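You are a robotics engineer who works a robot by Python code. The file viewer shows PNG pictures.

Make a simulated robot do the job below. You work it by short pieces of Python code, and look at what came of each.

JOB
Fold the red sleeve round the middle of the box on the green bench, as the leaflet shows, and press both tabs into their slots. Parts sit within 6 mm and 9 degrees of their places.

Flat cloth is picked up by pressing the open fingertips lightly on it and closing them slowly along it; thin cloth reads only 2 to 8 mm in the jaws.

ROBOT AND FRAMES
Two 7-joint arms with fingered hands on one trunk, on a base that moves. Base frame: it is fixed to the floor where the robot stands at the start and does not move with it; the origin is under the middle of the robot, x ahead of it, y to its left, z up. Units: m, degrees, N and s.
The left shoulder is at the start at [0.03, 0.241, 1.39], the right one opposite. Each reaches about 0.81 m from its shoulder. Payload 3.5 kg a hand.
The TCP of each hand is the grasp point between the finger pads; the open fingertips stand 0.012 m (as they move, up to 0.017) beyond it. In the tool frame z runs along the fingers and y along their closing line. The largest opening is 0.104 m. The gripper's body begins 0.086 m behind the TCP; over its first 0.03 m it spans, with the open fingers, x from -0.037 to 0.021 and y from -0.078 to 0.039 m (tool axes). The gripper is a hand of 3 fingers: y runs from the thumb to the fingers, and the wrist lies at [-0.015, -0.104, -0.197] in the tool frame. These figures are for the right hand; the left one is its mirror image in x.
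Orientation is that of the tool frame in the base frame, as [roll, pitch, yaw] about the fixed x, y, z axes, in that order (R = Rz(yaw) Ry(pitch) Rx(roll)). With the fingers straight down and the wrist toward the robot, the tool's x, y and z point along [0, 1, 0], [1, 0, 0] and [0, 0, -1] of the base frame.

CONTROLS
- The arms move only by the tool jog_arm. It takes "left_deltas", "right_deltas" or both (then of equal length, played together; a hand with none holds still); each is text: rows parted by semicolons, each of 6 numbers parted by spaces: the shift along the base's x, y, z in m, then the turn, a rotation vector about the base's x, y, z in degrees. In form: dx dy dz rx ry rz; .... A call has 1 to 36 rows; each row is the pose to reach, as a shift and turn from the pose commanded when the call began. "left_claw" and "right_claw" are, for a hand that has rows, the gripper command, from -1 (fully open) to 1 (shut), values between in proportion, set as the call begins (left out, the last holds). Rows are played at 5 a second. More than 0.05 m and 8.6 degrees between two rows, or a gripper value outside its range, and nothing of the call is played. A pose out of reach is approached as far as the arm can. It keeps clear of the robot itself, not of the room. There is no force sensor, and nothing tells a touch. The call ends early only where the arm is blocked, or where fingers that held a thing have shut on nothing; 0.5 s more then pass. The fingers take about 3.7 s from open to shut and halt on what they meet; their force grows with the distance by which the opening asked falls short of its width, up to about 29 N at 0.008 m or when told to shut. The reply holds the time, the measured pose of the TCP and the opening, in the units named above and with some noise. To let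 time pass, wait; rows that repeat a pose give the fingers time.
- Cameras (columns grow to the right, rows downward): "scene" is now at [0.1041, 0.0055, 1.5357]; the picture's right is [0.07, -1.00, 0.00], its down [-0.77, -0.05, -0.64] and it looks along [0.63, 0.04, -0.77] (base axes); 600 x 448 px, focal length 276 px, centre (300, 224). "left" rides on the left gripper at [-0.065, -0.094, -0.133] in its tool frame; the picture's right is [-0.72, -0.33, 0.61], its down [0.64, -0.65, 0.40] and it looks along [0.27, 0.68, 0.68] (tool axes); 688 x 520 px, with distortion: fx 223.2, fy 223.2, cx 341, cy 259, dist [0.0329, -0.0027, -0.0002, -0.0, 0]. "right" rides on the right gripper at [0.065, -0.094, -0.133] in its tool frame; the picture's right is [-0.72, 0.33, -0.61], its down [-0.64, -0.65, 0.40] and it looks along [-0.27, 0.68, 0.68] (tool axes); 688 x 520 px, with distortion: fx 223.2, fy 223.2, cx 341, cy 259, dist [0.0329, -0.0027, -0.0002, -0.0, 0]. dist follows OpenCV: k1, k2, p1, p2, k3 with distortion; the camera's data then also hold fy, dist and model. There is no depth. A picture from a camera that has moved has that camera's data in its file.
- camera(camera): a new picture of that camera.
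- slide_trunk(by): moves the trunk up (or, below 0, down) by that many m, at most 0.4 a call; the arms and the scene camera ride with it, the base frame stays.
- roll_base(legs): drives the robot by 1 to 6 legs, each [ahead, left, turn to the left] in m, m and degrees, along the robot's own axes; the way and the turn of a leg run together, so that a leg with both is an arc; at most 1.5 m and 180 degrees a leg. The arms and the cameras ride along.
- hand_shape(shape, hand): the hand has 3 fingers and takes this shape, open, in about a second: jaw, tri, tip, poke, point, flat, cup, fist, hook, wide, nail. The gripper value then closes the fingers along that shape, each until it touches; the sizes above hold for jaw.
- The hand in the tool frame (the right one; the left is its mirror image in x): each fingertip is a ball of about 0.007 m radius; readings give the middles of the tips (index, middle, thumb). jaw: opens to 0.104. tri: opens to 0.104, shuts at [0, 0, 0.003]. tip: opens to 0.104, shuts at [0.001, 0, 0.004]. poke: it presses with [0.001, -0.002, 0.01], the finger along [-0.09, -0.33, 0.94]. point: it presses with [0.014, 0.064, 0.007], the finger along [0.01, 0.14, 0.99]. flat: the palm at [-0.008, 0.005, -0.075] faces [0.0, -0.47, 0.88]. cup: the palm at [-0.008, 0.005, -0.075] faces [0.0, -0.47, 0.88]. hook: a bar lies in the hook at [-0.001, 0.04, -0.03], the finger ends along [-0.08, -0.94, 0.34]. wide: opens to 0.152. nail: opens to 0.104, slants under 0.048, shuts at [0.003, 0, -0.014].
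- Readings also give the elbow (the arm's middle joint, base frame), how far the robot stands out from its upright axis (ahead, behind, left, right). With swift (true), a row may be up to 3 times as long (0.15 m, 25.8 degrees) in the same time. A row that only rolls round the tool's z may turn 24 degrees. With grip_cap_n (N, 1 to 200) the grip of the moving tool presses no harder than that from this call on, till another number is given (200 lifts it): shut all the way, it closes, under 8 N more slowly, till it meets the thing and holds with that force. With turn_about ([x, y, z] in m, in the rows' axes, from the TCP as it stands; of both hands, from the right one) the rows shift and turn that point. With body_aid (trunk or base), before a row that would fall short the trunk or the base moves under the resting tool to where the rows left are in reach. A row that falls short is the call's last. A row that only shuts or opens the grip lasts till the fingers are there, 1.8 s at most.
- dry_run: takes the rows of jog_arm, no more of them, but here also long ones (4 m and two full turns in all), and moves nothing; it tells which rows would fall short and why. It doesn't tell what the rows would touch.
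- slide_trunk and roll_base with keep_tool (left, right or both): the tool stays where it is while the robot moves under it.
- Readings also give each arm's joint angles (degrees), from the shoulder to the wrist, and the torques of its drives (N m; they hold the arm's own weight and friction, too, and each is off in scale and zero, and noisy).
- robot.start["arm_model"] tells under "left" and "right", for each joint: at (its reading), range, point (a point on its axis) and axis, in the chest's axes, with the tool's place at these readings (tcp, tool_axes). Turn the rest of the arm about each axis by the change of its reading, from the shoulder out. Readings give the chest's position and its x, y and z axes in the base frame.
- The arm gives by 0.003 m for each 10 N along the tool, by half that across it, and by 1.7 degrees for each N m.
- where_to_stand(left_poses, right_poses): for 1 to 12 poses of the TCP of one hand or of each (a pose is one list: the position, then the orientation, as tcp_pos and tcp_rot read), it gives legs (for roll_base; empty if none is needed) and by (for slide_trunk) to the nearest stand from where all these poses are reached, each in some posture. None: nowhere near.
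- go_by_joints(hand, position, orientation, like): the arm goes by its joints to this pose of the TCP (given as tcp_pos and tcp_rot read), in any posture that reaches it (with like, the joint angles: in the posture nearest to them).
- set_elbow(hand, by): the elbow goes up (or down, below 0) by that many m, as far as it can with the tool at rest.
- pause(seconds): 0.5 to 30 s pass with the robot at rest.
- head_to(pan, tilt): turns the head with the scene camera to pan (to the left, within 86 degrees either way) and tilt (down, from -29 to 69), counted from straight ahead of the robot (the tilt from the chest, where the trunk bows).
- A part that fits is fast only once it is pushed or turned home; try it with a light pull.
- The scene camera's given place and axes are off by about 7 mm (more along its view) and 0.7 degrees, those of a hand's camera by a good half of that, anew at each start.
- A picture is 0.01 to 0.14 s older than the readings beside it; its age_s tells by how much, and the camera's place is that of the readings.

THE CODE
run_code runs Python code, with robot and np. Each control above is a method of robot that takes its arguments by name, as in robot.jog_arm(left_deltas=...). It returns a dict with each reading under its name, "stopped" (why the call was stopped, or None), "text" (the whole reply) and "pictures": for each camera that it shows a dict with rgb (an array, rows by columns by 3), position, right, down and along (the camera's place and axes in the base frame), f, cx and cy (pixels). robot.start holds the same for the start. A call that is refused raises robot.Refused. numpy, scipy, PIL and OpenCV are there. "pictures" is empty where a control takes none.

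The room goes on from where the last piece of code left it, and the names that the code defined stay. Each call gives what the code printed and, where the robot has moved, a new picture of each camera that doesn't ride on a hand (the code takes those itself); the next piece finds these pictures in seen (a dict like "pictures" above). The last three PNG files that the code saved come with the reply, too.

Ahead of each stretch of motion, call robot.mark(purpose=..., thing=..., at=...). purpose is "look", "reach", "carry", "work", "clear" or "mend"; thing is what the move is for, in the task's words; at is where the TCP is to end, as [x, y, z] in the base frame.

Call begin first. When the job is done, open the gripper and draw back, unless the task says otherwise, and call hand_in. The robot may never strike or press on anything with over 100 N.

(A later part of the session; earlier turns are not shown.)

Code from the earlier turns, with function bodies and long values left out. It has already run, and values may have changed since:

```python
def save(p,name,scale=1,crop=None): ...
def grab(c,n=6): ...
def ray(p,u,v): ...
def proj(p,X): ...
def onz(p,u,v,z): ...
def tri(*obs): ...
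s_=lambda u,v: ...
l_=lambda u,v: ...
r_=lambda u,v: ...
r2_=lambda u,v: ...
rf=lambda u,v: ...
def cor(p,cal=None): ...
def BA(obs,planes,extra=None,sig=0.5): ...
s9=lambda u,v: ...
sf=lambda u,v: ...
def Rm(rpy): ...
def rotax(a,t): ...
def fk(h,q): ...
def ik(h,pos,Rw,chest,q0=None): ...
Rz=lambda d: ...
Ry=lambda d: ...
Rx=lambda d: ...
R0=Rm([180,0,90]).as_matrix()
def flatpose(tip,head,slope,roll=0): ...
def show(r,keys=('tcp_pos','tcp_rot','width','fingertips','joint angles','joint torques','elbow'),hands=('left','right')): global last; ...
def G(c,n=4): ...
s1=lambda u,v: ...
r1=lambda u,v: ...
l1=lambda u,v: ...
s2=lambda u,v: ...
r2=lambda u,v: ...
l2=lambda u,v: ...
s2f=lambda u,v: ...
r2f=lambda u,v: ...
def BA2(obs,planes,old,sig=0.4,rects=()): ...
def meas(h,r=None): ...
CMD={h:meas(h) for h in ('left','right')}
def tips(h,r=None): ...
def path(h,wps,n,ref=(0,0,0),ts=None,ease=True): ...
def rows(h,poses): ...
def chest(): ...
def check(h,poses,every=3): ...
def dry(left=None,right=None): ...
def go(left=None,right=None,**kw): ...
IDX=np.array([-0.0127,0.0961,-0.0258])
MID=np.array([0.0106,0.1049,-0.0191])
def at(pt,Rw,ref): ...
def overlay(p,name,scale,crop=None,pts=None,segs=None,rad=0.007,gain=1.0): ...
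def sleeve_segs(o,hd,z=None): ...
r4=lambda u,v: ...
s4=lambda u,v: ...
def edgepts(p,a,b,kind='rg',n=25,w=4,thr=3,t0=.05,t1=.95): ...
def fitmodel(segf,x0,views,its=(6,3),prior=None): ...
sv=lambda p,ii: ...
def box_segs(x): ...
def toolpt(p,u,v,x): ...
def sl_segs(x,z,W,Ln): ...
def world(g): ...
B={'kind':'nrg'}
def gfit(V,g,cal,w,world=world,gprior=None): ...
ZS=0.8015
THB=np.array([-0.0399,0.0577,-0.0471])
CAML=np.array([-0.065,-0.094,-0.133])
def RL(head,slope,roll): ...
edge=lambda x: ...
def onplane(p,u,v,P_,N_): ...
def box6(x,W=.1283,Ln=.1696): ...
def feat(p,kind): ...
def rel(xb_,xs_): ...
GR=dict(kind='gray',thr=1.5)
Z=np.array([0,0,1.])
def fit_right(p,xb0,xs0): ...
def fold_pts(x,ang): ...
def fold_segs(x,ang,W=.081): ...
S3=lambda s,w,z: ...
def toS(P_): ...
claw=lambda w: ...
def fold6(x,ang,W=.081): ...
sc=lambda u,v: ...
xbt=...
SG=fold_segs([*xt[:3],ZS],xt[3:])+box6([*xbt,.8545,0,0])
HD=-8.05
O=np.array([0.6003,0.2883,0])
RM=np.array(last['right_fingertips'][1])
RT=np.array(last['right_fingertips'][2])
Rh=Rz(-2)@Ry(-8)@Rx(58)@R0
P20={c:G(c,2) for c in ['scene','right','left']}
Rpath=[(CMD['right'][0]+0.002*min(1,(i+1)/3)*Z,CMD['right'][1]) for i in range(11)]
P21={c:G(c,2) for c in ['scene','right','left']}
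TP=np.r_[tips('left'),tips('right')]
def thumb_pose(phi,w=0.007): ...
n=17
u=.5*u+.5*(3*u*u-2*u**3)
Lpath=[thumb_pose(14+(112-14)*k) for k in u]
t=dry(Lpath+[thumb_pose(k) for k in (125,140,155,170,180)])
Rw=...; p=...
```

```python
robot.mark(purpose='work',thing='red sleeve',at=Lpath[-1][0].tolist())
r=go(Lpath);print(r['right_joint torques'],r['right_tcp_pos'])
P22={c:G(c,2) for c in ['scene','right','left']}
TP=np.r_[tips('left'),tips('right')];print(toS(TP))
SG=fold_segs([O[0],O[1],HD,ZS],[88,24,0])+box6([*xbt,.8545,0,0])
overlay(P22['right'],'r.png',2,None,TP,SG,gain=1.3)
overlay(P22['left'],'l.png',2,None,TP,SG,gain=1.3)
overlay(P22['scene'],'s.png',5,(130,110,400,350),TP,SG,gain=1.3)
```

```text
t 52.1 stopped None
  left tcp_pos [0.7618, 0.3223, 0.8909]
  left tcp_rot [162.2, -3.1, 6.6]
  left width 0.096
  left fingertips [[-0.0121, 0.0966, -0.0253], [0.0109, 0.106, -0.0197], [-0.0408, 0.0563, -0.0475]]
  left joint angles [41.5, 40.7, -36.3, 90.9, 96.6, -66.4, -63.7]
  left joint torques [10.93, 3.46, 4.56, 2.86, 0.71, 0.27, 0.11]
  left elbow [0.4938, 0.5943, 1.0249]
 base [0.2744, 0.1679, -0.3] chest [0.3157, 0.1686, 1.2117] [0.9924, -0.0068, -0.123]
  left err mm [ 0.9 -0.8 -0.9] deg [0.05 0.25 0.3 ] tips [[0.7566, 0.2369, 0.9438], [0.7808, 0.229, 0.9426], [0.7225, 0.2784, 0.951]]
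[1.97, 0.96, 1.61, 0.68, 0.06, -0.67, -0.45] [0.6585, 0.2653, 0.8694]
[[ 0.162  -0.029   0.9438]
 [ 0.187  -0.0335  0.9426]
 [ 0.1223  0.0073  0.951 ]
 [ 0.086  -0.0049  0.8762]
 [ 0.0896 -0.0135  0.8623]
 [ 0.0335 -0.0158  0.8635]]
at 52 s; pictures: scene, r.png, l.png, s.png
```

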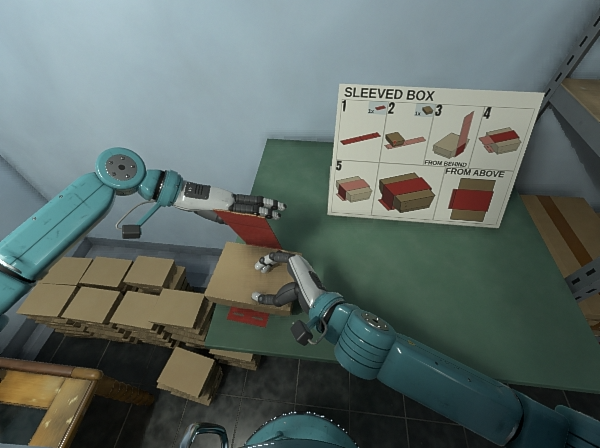

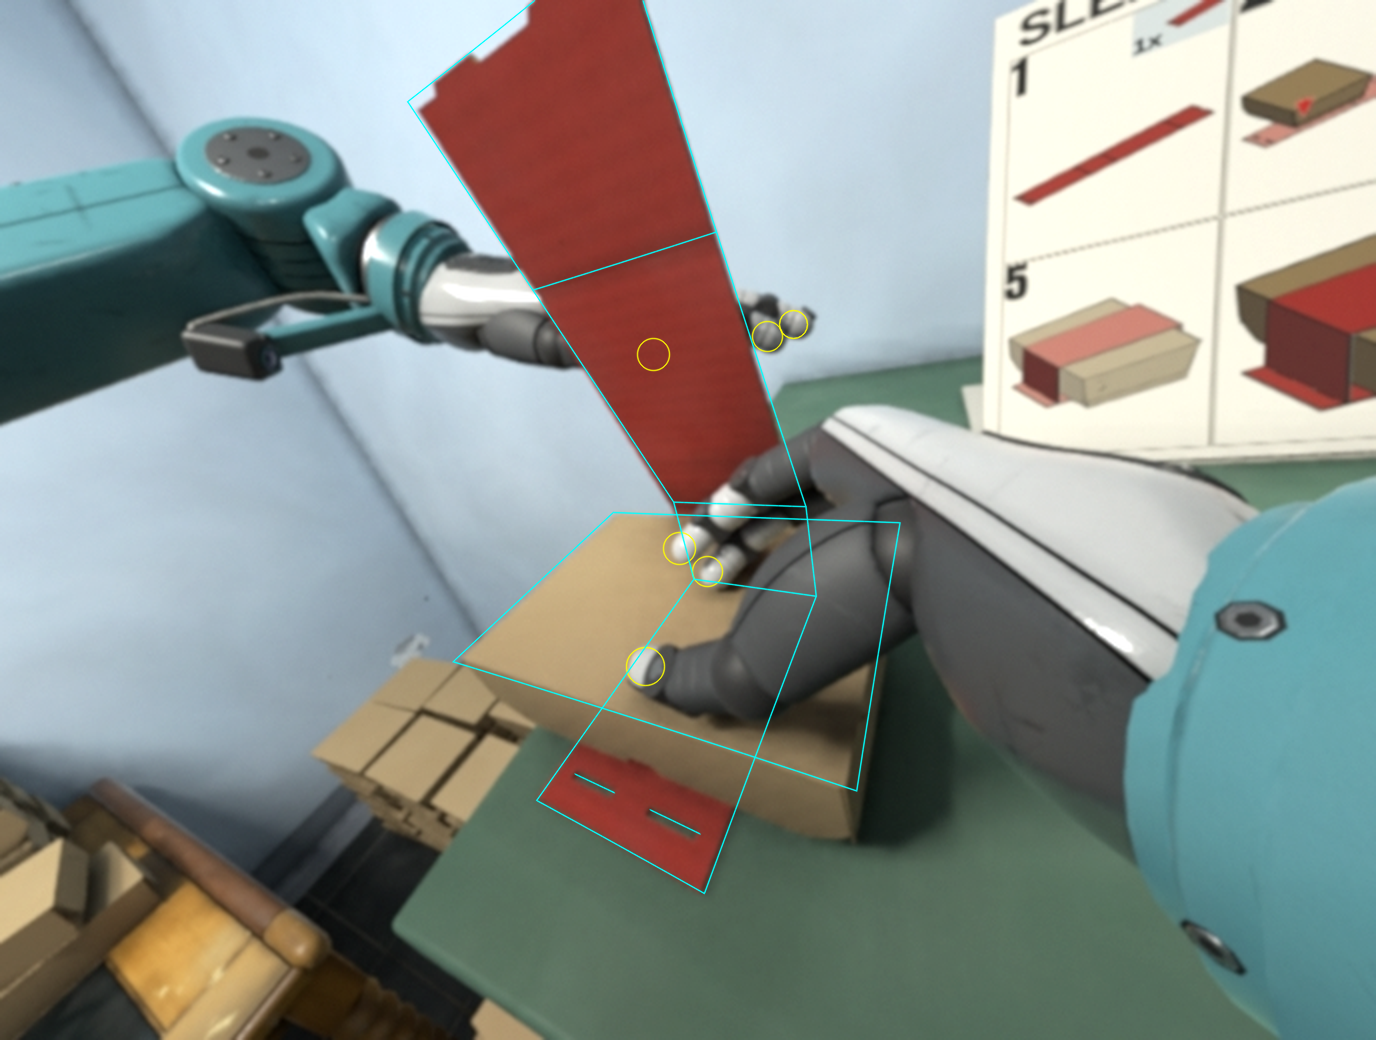

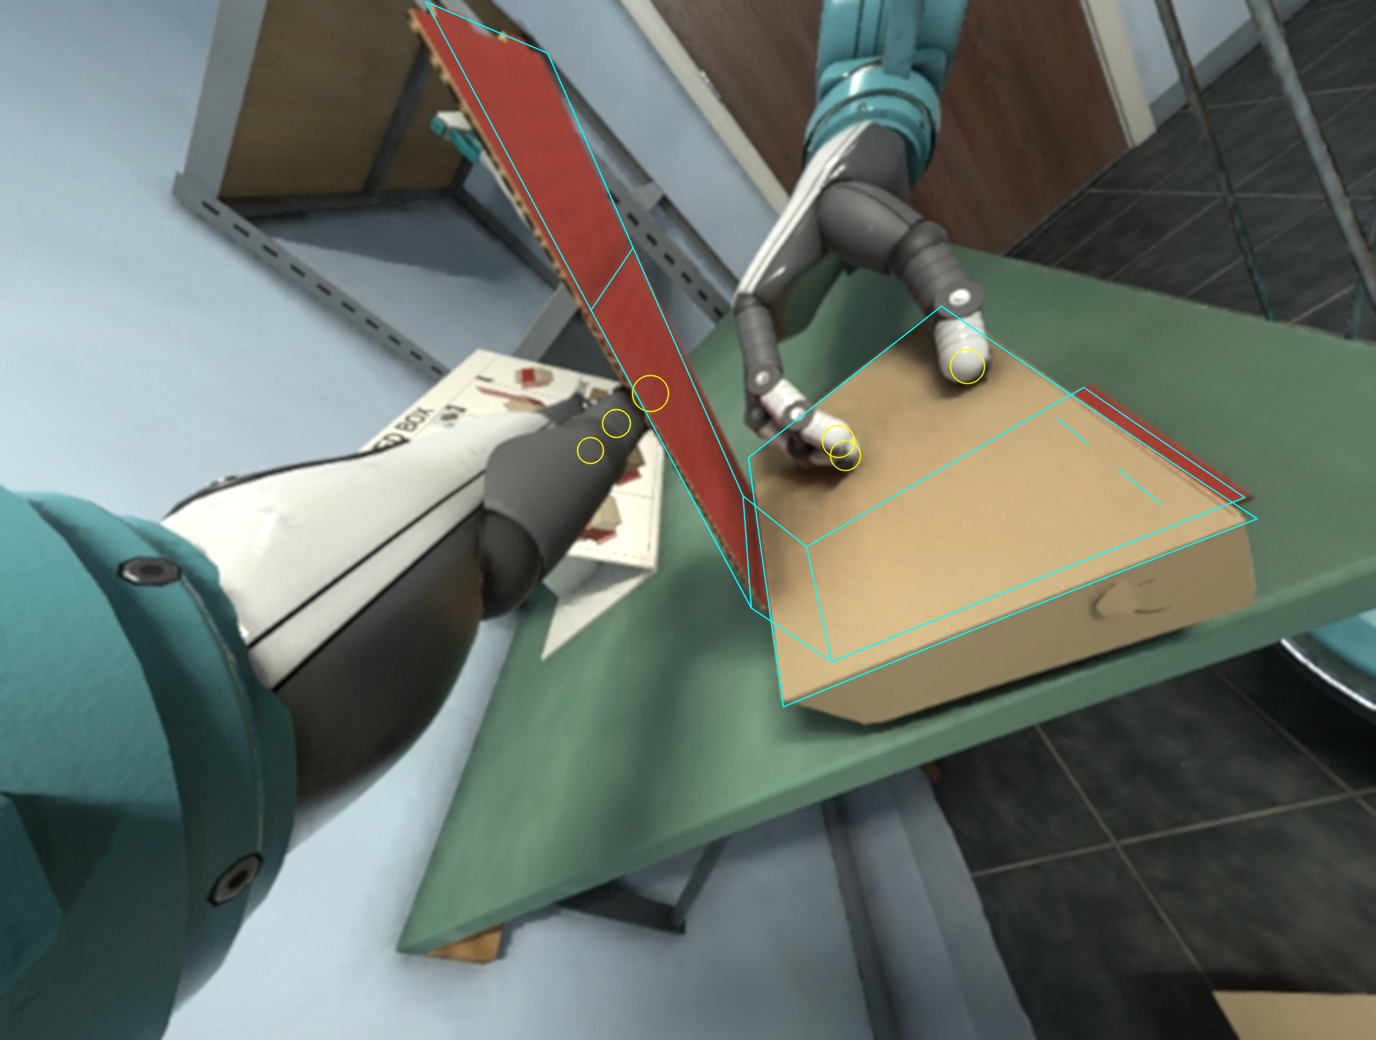

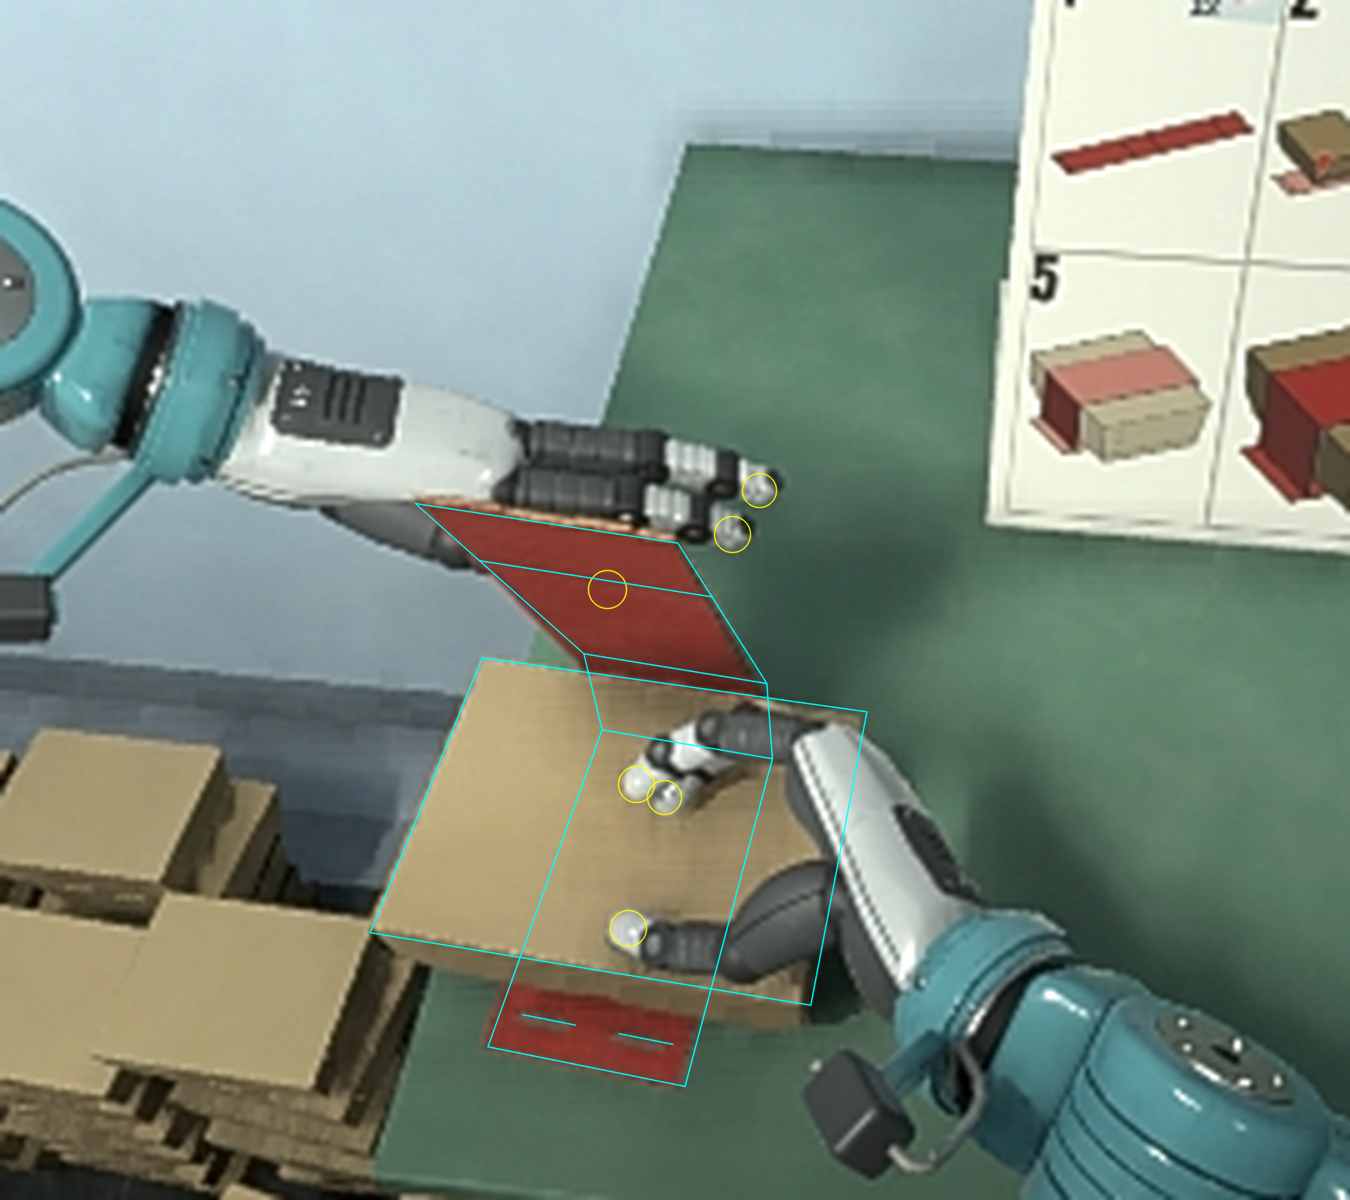

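```python
pr,ps,pl=P22['right'],P22['scene'],P22['left']
sc=lambda u,v:(cor(ps),130+u/5,110+v/5)
for n,a,b in [('dip',(797,413),(657,752)),('pip',(763,378),(708,725)),('mcp',(745,300),(800,730)),('thumb ip',(960,297),(652,942))]:
    Y,e=tri((cor(pl),a[0]/2,a[1]/2),sc(*b));print(n,toS(Y),e)
print('cam',toS(pr['position']))
vw=[(pr,0,B),(pr,5,dict(B,t0=.01,t1=.14)),(pr,9,dict(B,t0=.01,t1=.14)),(pr,7,B),(pr,8,B),(pr,11,dict(B,t0=.5)),(pr,12,B)]
xt=fitmodel(lambda x:fold_segs(x[:4],[x[4],x[5],0]),[O[0],O[1],HD,ZS,90,22],vw,its=(5,3),prior=lambda x:[(x[3]-ZS)*500])
xbr=fitmodel(lambda x:box6([*x,0,0]),[*xbt,.8545],[(pr,3,dict(kind='rb')),(pr,2,dict(kind='rb',t0=.8)),(pr,1,dict(GR,t0=.05,t1=.3)),(pr,0,dict(GR,t1=.45)),(pr,0,dict(GR,t0=.85))],its=(4,3),prior=lambda x:[(x[3]-xt[3]-.0525)*2000]);rel(xbr,xt)
xss=fitmodel(lambda x:fold_segs([*x[:3],ZS],[x[3],x[4],0]),[O[0],O[1],HD,90,22],[(ps,0,B),(ps,5,dict(B,t0=.01,t1=.12)),(ps,9,dict(B,t0=.01,t1=.12)),(ps,7,B),(ps,8,B),(ps,11,B),(ps,12,B)],its=(4,3),prior=lambda x:[(x[3]-90)*1,(x[4]-22)*1])
xbs=fitmodel(lambda x:box6([*x,.8545,0,0]),xbt,[(ps,3,dict(kind='rb',t1=.7)),(ps,2,dict(B,t0=.8)),(ps,2,dict(B,t1=.2)),(ps,1,dict(B,t0=.05,t1=.3)),(ps,0,dict(GR,t1=.5))],its=(3,2));rel(xbs,xss)
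overlay(pl,'l.png',5,(330,130,660,380),None,None,gain=1.2)
overlay(pr,'r.png',7,(220,300,450,460),None,None,gain=1.5)
overlay(pr,'r2.png',8,(190,0,340,80),None,None,gain=1.5)
```

```text
dip [ 0.0919 -0.0138  0.8948] [np.float64(0.0005378448315033474), np.float64(0.000537844831503286)]
pip [ 0.0973 -0.0335  0.9101] [np.float64(0.00024081184203469466), np.float64(0.0002408118420347782)]
mcp [ 0.0875 -0.0714  0.9324] [np.float64(0.0008956075853031369), np.float64(0.0008956075853031359)]
thumb ip [ 0.0223 -0.0304  0.8829] [np.float64(0.00015452903631568506), np.float64(0.00015452903631580514)]
cam [-0.0427 -0.1057  0.9786]
n [25, 25, 25, 25, 25, 25, 23] med 0.28 [ 0.6016  0.2909 -8.4329  0.7981 88.6756 21.8146]
n [25, 25, 19, 25, 25] med 0.07 [ 0.6849  0.2773 -7.7402  0.8513]
box in sleeve frame: s 0.0844 w -0.0012 yaw 0.69
n [25, 25, 25, 25, 24, 25, 25] med 0.11 [ 0.6     0.2908 -7.8731 89.6805 21.0043]
n [25, 25, 25, 13, 24] med 0.2 [ 0.6828  0.2757 -7.2012]
box in sleeve frame: s 0.0840 w -0.0036 yaw 0.67
at 52 s; pictures: l.png, r.png, r2.png
```

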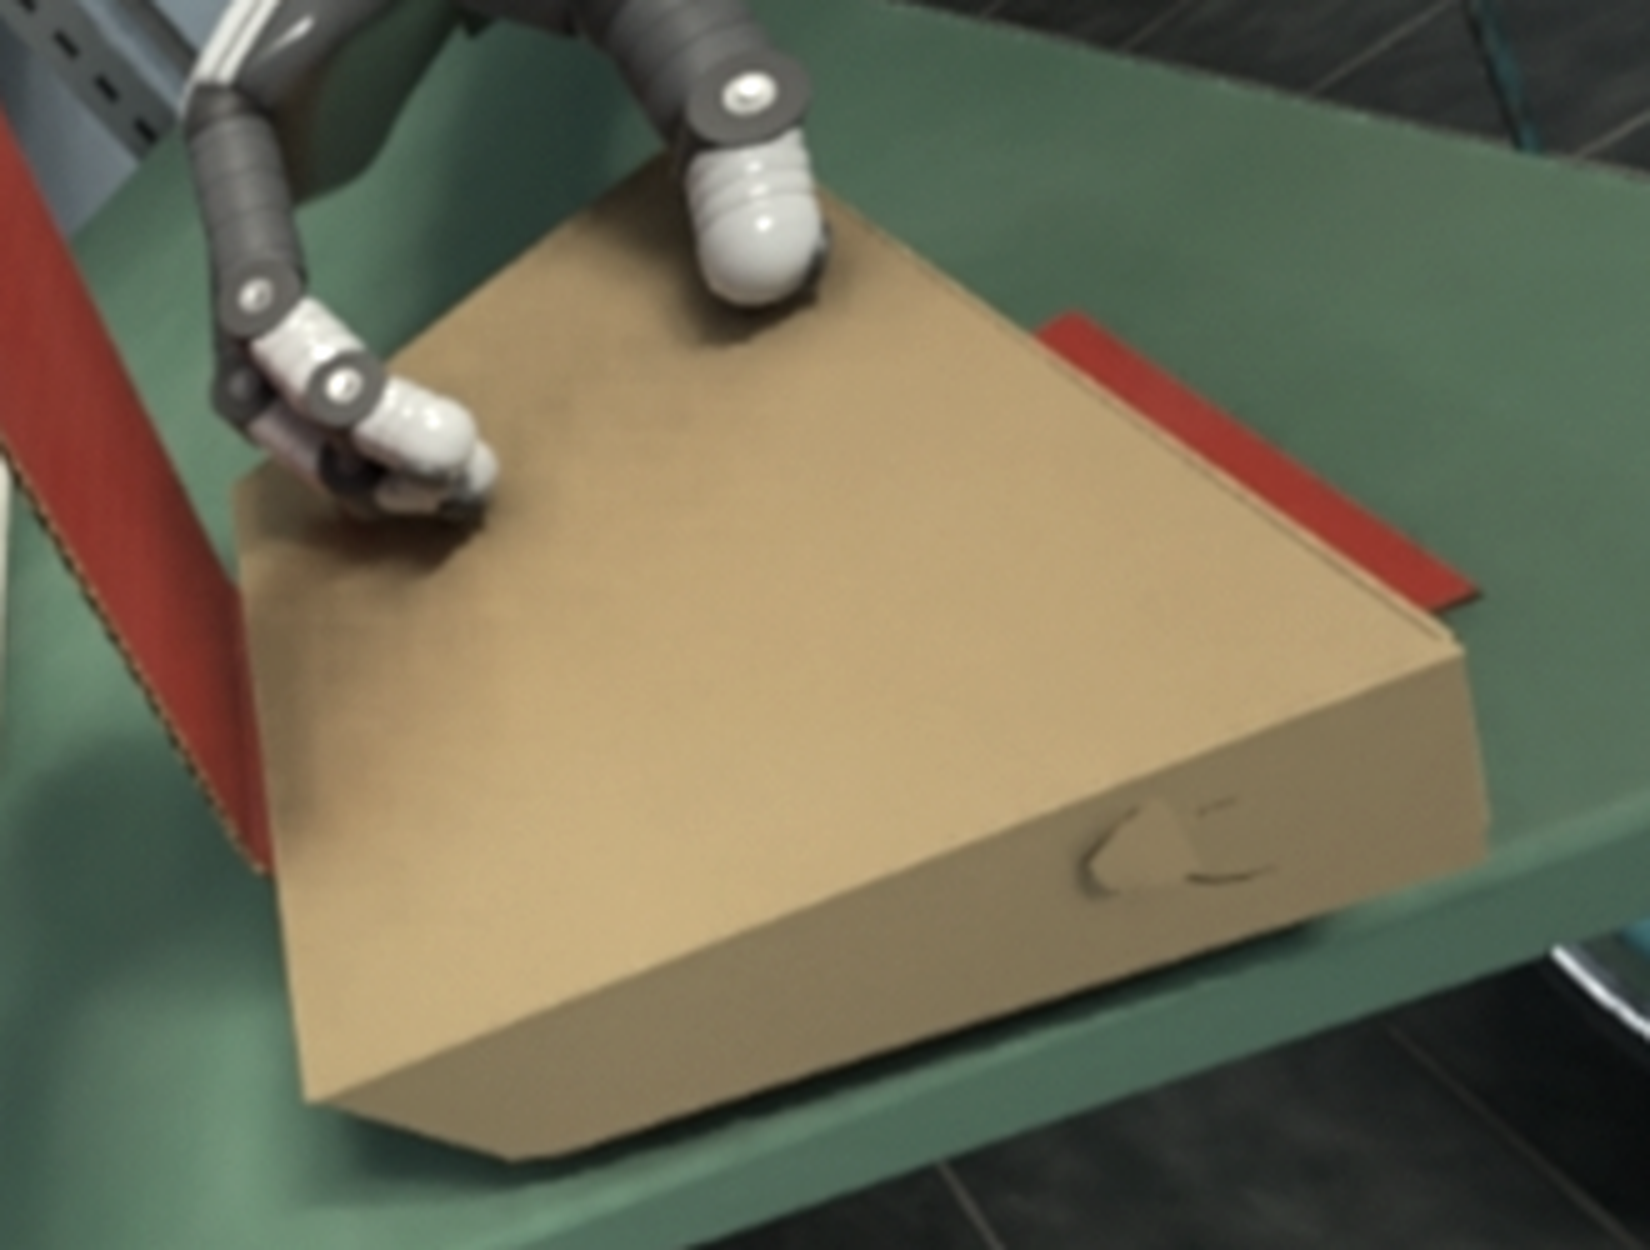

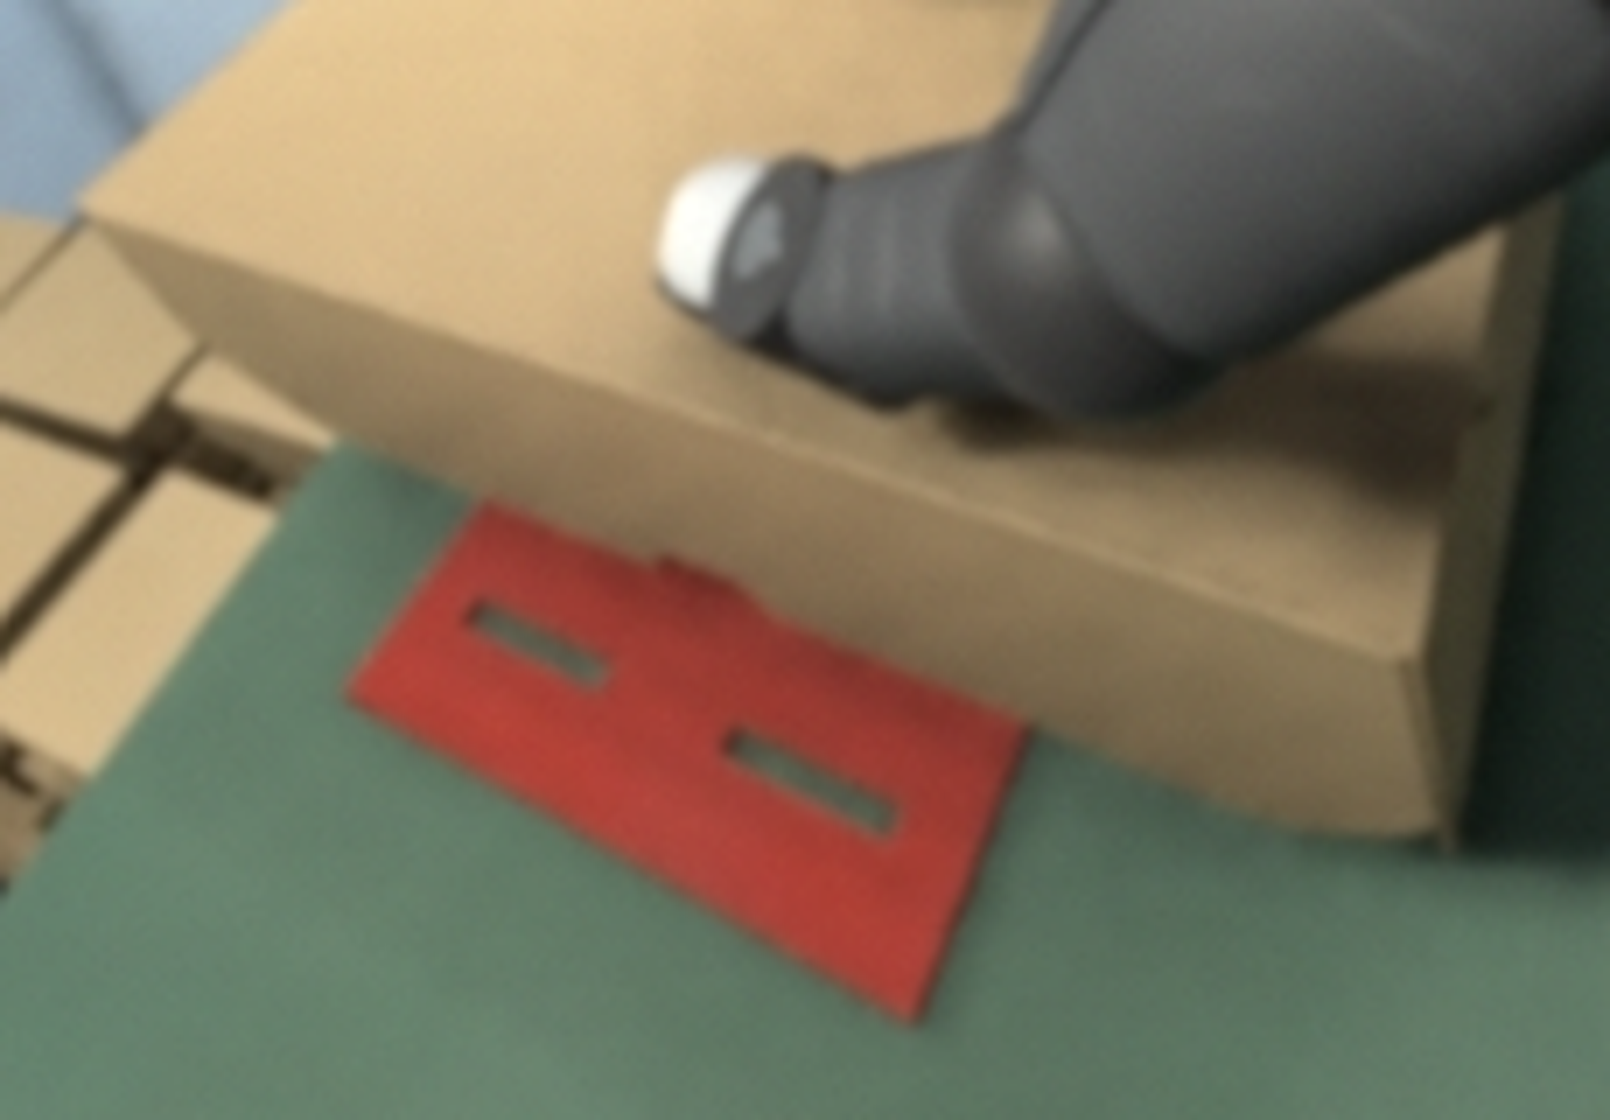

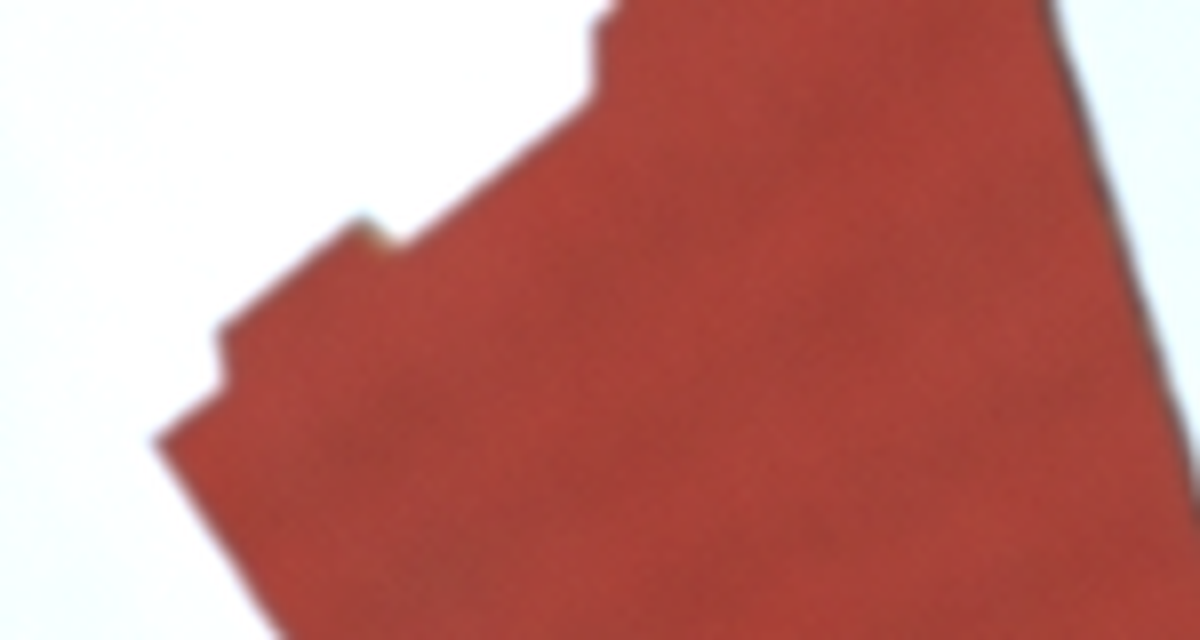

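```python
HD=-8.0;A=Rz(HD)[:,0];Wv=Rz(HD)[:,1];O=np.array([0.6003,0.290,0])
def thumb2(phi,rho,roll,w=0.006,slope=11,head=-84):
    f=np.radians(phi);d=np.array([np.cos(f),np.sin(f)]);n=np.array([np.sin(f),-np.cos(f)])
    q=np.array([.150,.8595])+rho*d+.0105*n
    return at(S3(q[0]-.0015,w,q[1]),RL(head,slope,roll),THB)
def ease(n):u=np.arange(1,n+1)/n;return .5*u+.5*(3*u*u-2*u**3)
Lpath=[thumb2(112+25*k,.0965+.02*k,3.4-5*k,slope=10.1+k) for k in ease(7)]
RM=np.array([-0.0107,0.0273,0.0042]);RT=np.array([0.0006,-0.0272,0.0035])
pm=CMD['right'][0]+CMD['right'][1]@RM;ptb=CMD['right'][0]+CMD['right'][1]@RT
ax=(pm-ptb)/np.linalg.norm(pm-ptb)
Rh2=rotax(ax,np.radians(14))@CMD['right'][1]
Rpath=path('right',[at(pm-0.0005*Wv,Rh2,RM)],5,RM);Rpath+=[Rpath[-1]]*2
check('right',Rpath);t=dry(Lpath,Rpath)
if t.startswith('every'):
    robot.mark(purpose='work',thing='red sleeve',at=Lpath[-1][0].tolist())
    r=go(Lpath,Rpath)
P23={c:G(c,2) for c in ['scene','right','left']}
TP=np.r_[tips('left'),tips('right')];print(toS(TP))
SG=fold_segs([O[0],O[1],HD,ZS],[90,47,0])+box6([*xbs,.8545,0,0])
overlay(P23['right'],'r.png',2,None,TP,SG,gain=1.3)
overlay(P23['left'],'l.png',3,(200,0,688,400),TP,SG,gain=1.2)
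overlay(P23['scene'],'s.png',5,(130,150,400,390),TP,SG,gain=1.3)
```

```text
right max step 0.0005 3.5
   0 [ 20.  22. -64. 111. -19. -32. 108.] 0.0 elbow [ 0.411 -0.162  0.93 ] wrist [0.535 0.089 0.935]
   3 [ 11.  19. -55. 106. -27. -17. 113.] 0.0 elbow [ 0.372 -0.149  0.919] wrist [0.532 0.08  0.902]
   6 [  9.  18. -53. 104. -28. -13. 113.] 0.0 elbow [ 0.363 -0.143  0.916] wrist [0.532 0.079 0.894]
every row is in reach
left fingertips at the last pose, as now bent (base frame): [[0.704, 0.245, 0.936], [0.728, 0.237, 0.933], [0.672, 0.285, 0.947]]
right fingertips at the last pose, as now bent (base frame): [[0.684, 0.266, 0.874], [0.686, 0.26, 0.858], [0.631, 0.267, 0.86]]
t 54.7 stopped None
  left tcp_pos [0.7065, 0.3301, 0.8853]
  left tcp_rot [163.1, 1.6, 6.4]
  left width 0.096
  left fingertips [[-0.0121, 0.0966, -0.0253], [0.0109, 0.106, -0.0197], [-0.041, 0.0569, -0.0477]]
  left joint angles [35.2, 47.8, -36.2, 101.3, 98.9, -64.5, -58.0]
  left joint torques [8.7, 4.97, 4.82, 2.92, 0.71, 0.41, 0.1]
  left elbow [0.4608, 0.624, 1.0273]
  right tcp_pos [0.6591, 0.2621, 0.868]
  right tcp_rot [151.9, -70.3, 112.3]
  right width 0.0409
  right fingertips [[0.006, 0.0268, 0.0044], [-0.0106, 0.0283, 0.0041], [-0.0003, -0.0285, 0.0028]]
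  right joint angles [9.7, 18.3, -53.3, 105.0, -28.2, -13.0, 113.7]
  right joint torques [1.13, -0.03, 0.58, 1.8, -0.11, -0.37, -0.43]
  right elbow [0.3649, -0.1418, 0.9167]
 base [0.2744, 0.1679, -0.3] chest [0.3159, 0.1686, 1.2112] [0.9923, -0.0068, -0.1235]
  left err mm [ 2.2 -1.5  1.6] deg [-0.01  0.03  0.09] tips [[0.7054, 0.2444, 0.9379], [0.7294, 0.2364, 0.9346], [0.672, 0.2854, 0.9486]]
  right err mm [1.7 0.9 3.1] deg [ 0.35 -0.13  0.34] tips [[0.6852, 0.2661, 0.8766], [0.6888, 0.2605, 0.8613], [0.6314, 0.2668, 0.8624]]
[[ 0.1104 -0.0306  0.9379]
 [ 0.1353 -0.0351  0.9346]
 [ 0.0717  0.0054  0.9486]
 [ 0.0874 -0.0118  0.8766]
 [ 0.0917 -0.0169  0.8613]
 [ 0.034  -0.0186  0.8624]]
at 55 s; pictures: scene, r.png, l.png, s.png
```

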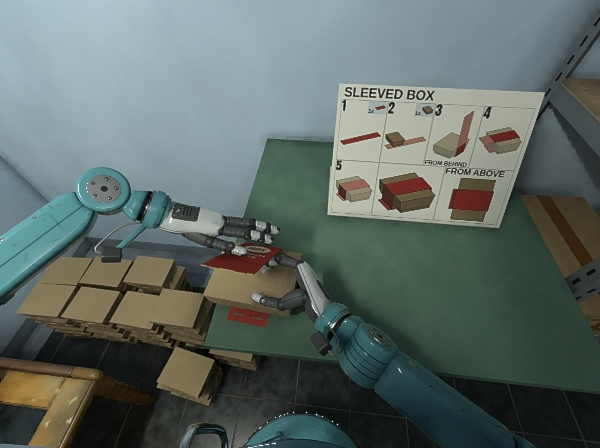

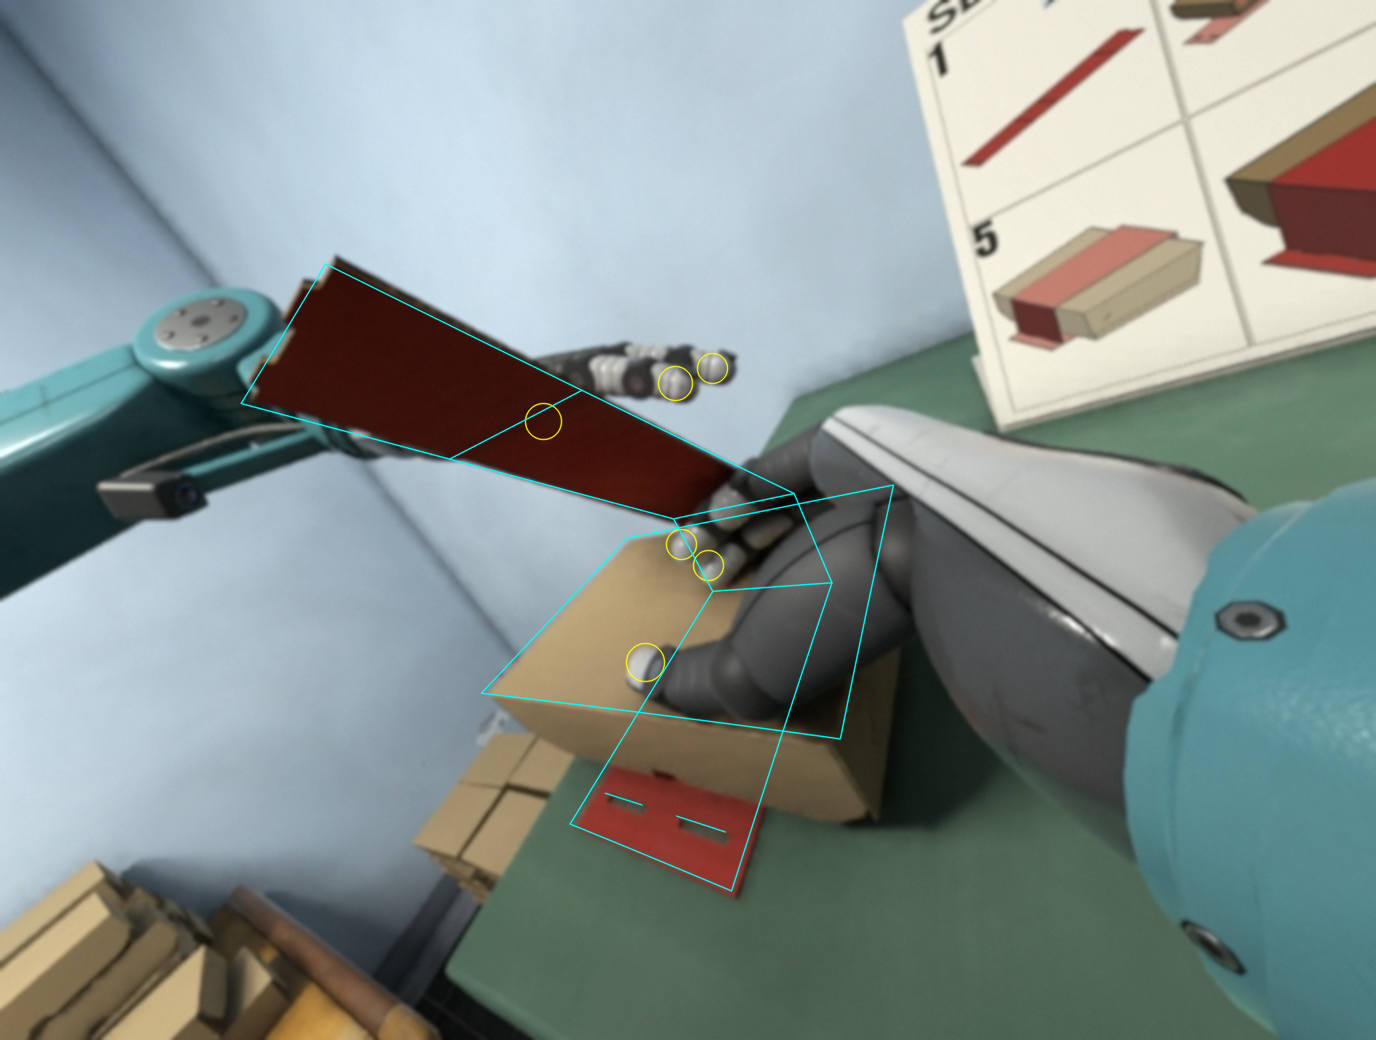

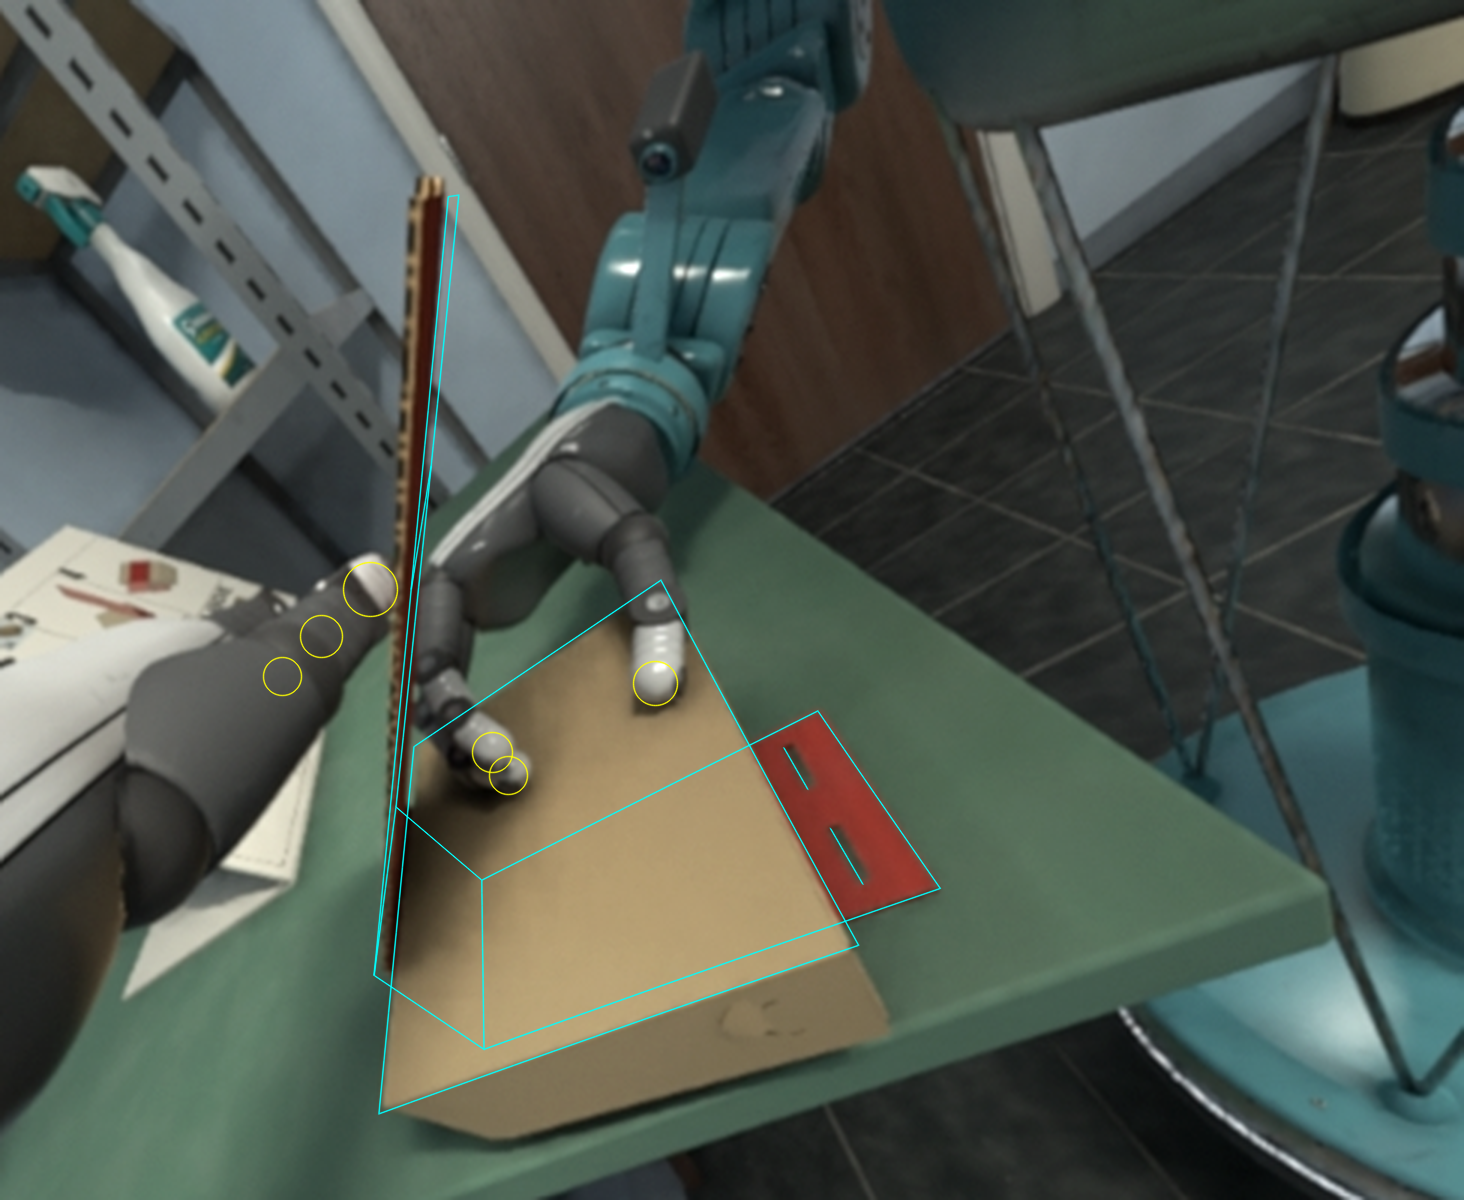

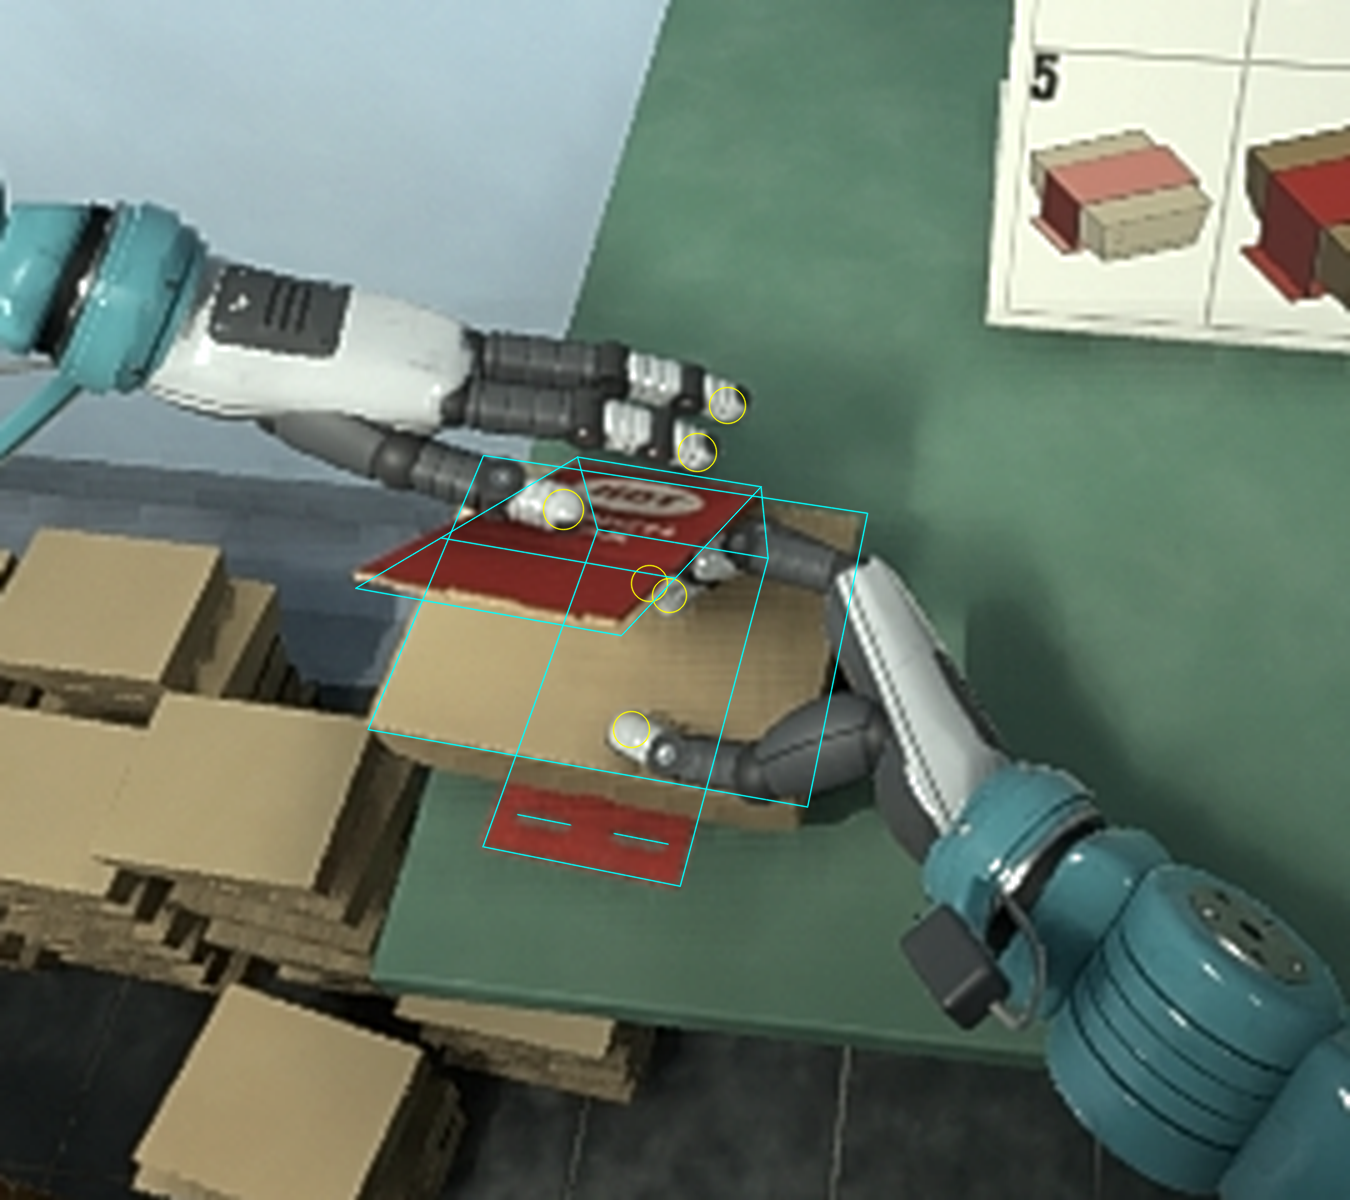

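```python
ph=[137,137.5,140,146,153,160,166,171,174,175.5]
Lpath=[thumb2(f,np.interp(f,[137,175.5],[.1165,.111]),np.interp(f,[137,150,175.5],[-1.6,1,14]),w=np.interp(f,[137,175.5],[.006,.009]),slope=np.interp(f,[137,175.5],[11.1,12])) for f in ph]
pm=CMD['right'][0]+CMD['right'][1]@RM;Rc_=CMD['right'][1]
Rpre=Rz(-3)@Ry(3)@Rx(56)@R0
Rpath=path('right',[at(pm+.006*Z,Rc_,RM),at(pm+.008*Z-.012*Wv,Rc_,RM),at(pm+.012*Z-.048*Wv,Rc_,RM),at(S3(0.122,-0.072,0.880),Rpre,RM)],10,RM,ts=[0,1,2,4,10],ease=False)
for (p,Rw),(p2,Rw2) in zip(Lpath,Rpath):print(toS(p+Rw@THB),toS(p+Rw@IDX),toS(p+Rw@MID),'R',toS(p2+Rw2@RM),toS(p2+Rw2@RT))
check('right',Rpath);t=dry(Lpath,Rpath)
if t.startswith('every'):
    robot.mark(purpose='work',thing='red sleeve',at=Lpath[-1][0].tolist())
    r=go(Lpath,Rpath)
P24={c:G(c,2) for c in ['scene','right','left']}
TP=np.r_[tips('left'),tips('right')];print(toS(TP))
SG=fold_segs([O[0],O[1],HD,ZS],[90,85,0])+box6([*xbs,.8545,0,0])
overlay(P24['right'],'r.png',2,None,TP,SG,gain=1.3)
overlay(P24['left'],'l.png',3,(200,0,688,400),TP,SG,gain=1.2)
overlay(P24['scene'],'s.png',5,(130,150,400,390),TP,SG,gain=1.3)
```

```text
[0.0705 0.006  0.9466] [ 0.1072 -0.0289  0.9367] [ 0.1322 -0.0333  0.9322] R [ 0.0892 -0.0182  0.8638] [ 0.0336 -0.0186  0.8661]
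[0.0698 0.006  0.9459] [ 0.1065 -0.0289  0.936 ] [ 0.1315 -0.0332  0.9315] R [ 0.0892 -0.0302  0.8658] [ 0.0336 -0.0306  0.8681]
[0.0663 0.0062 0.9422] [ 0.1031 -0.0287  0.9324] [ 0.1281 -0.0331  0.9282] R [ 0.0891 -0.0508  0.8679] [ 0.0335 -0.0512  0.8701]
[0.0589 0.0067 0.9326] [ 0.0956 -0.0284  0.9234] [ 0.1208 -0.0328  0.9195] R [ 0.0892 -0.0662  0.8698] [ 0.0336 -0.0666  0.8721]
[0.0515 0.0072 0.9207] [ 0.0883 -0.028   0.9124] [ 0.1135 -0.0326  0.9095] R [ 0.0905 -0.0693  0.8717] [ 0.0349 -0.0697  0.8743]
[0.0457 0.0078 0.9081] [ 0.0825 -0.0278  0.9013] [ 0.1078 -0.0326  0.8998] R [ 0.0933 -0.0716  0.8735] [ 0.0377 -0.072   0.8771]
[0.042  0.0083 0.8969] [ 0.0788 -0.0276  0.8914] [ 0.104  -0.0327  0.8911] R [ 0.0977 -0.0729  0.8752] [ 0.0423 -0.0733  0.8804]
[0.0399 0.0086 0.8873] [ 0.0765 -0.0275  0.8829] [ 0.1017 -0.0329  0.8836] R [ 0.1039 -0.0735  0.8769] [ 0.0488 -0.0736  0.8842]
[0.039  0.0089 0.8816] [ 0.0755 -0.0274  0.8778] [ 0.1007 -0.0329  0.8791] R [ 0.112  -0.0731  0.8785] [ 0.0572 -0.0728  0.8883]
[0.0387 0.009  0.8787] [ 0.0751 -0.0274  0.8752] [ 0.1003 -0.033   0.8768] R [ 0.122 -0.072  0.88 ] [ 0.0678 -0.071   0.8926]
right max step 0.0207 5.6
   0 [ 10.  19. -54. 106. -28. -14. 114.] 0.0 elbow [ 0.366 -0.147  0.917] wrist [0.532 0.079 0.9  ]
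   3 [  8.  27. -51. 112. -26. -13. 115.] 0.0 elbow [ 0.355 -0.19   0.93 ] wrist [0.525 0.031 0.906]
   6 [ 16.  32. -58. 117. -17. -23. 114.] 0.0 elbow [ 0.391 -0.213  0.946] wrist [0.536 0.026 0.935]
   9 [ 35.  34. -67. 120.   7. -44. 108.] 0.0 elbow [ 0.468 -0.218  0.98 ] wrist [0.577 0.039 0.996]
every row is in reach
left fingertips at the last pose, as now bent (base frame): [[0.673, 0.251, 0.875], [0.697, 0.241, 0.878], [0.64, 0.293, 0.878]]
right fingertips at the last pose, as now bent (base frame): [[0.712, 0.212, 0.894], [0.712, 0.202, 0.88], [0.656, 0.211, 0.893]]
t 57.2 stopped None
  left tcp_pos [0.693, 0.3383, 0.8281]
  left tcp_rot [164.1, -13.6, 3.0]
  left width 0.096
  left fingertips [[-0.0121, 0.0966, -0.0253], [0.0109, 0.106, -0.0197], [-0.0401, 0.0564, -0.0475]]
  left joint angles [22.8, 49.8, -34.8, 105.1, 93.4, -52.4, -76.0]
  left joint torques [6.78, 5.75, 4.68, 3.26, 0.56, 0.41, 0.07]
  left elbow [0.4201, 0.6287, 1.0148]
  right tcp_pos [0.6844, 0.2072, 0.8928]
  right tcp_rot [-174.4, -56.1, 82.4]
  right width 0.0394
  right fingertips [[0.006, 0.0268, 0.0044], [-0.0112, 0.027, 0.0044], [-0.0014, -0.0283, 0.0025]]
  right joint angles [36.8, 34.3, -68.7, 120.0, 5.7, -43.6, 110.4]
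  right joint torques [6.65, 0.32, 4.07, 3.43, -0.26, 0.55, -0.27]
  right elbow [0.4753, -0.2219, 0.9845]
 base [0.2744, 0.1679, -0.3] chest [0.3162, 0.1686, 1.2114] [0.9923, -0.0069, -0.1236]
  left err mm [ 2.3 -0.8 -0.8] deg [-0.25  0.07 -0.09] tips [[0.6738, 0.2512, 0.8746], [0.6974, 0.2418, 0.8773], [0.6419, 0.2943, 0.8781]]
  right err mm [-0.2  1.6  0.2] deg [0.23 0.11 0.04] tips [[0.7116, 0.2128, 0.8939], [0.7106, 0.2033, 0.8796], [0.6561, 0.21, 0.8918]]
[[ 0.0782 -0.0282  0.8746]
 [ 0.1028 -0.0342  0.8773]
 [ 0.0406  0.0101  0.8781]
 [ 0.121  -0.061   0.8939]
 [ 0.1212 -0.0705  0.8796]
 [ 0.0664 -0.0715  0.8918]]
at 57 s; pictures: scene, r.png, l.png, s.png
```

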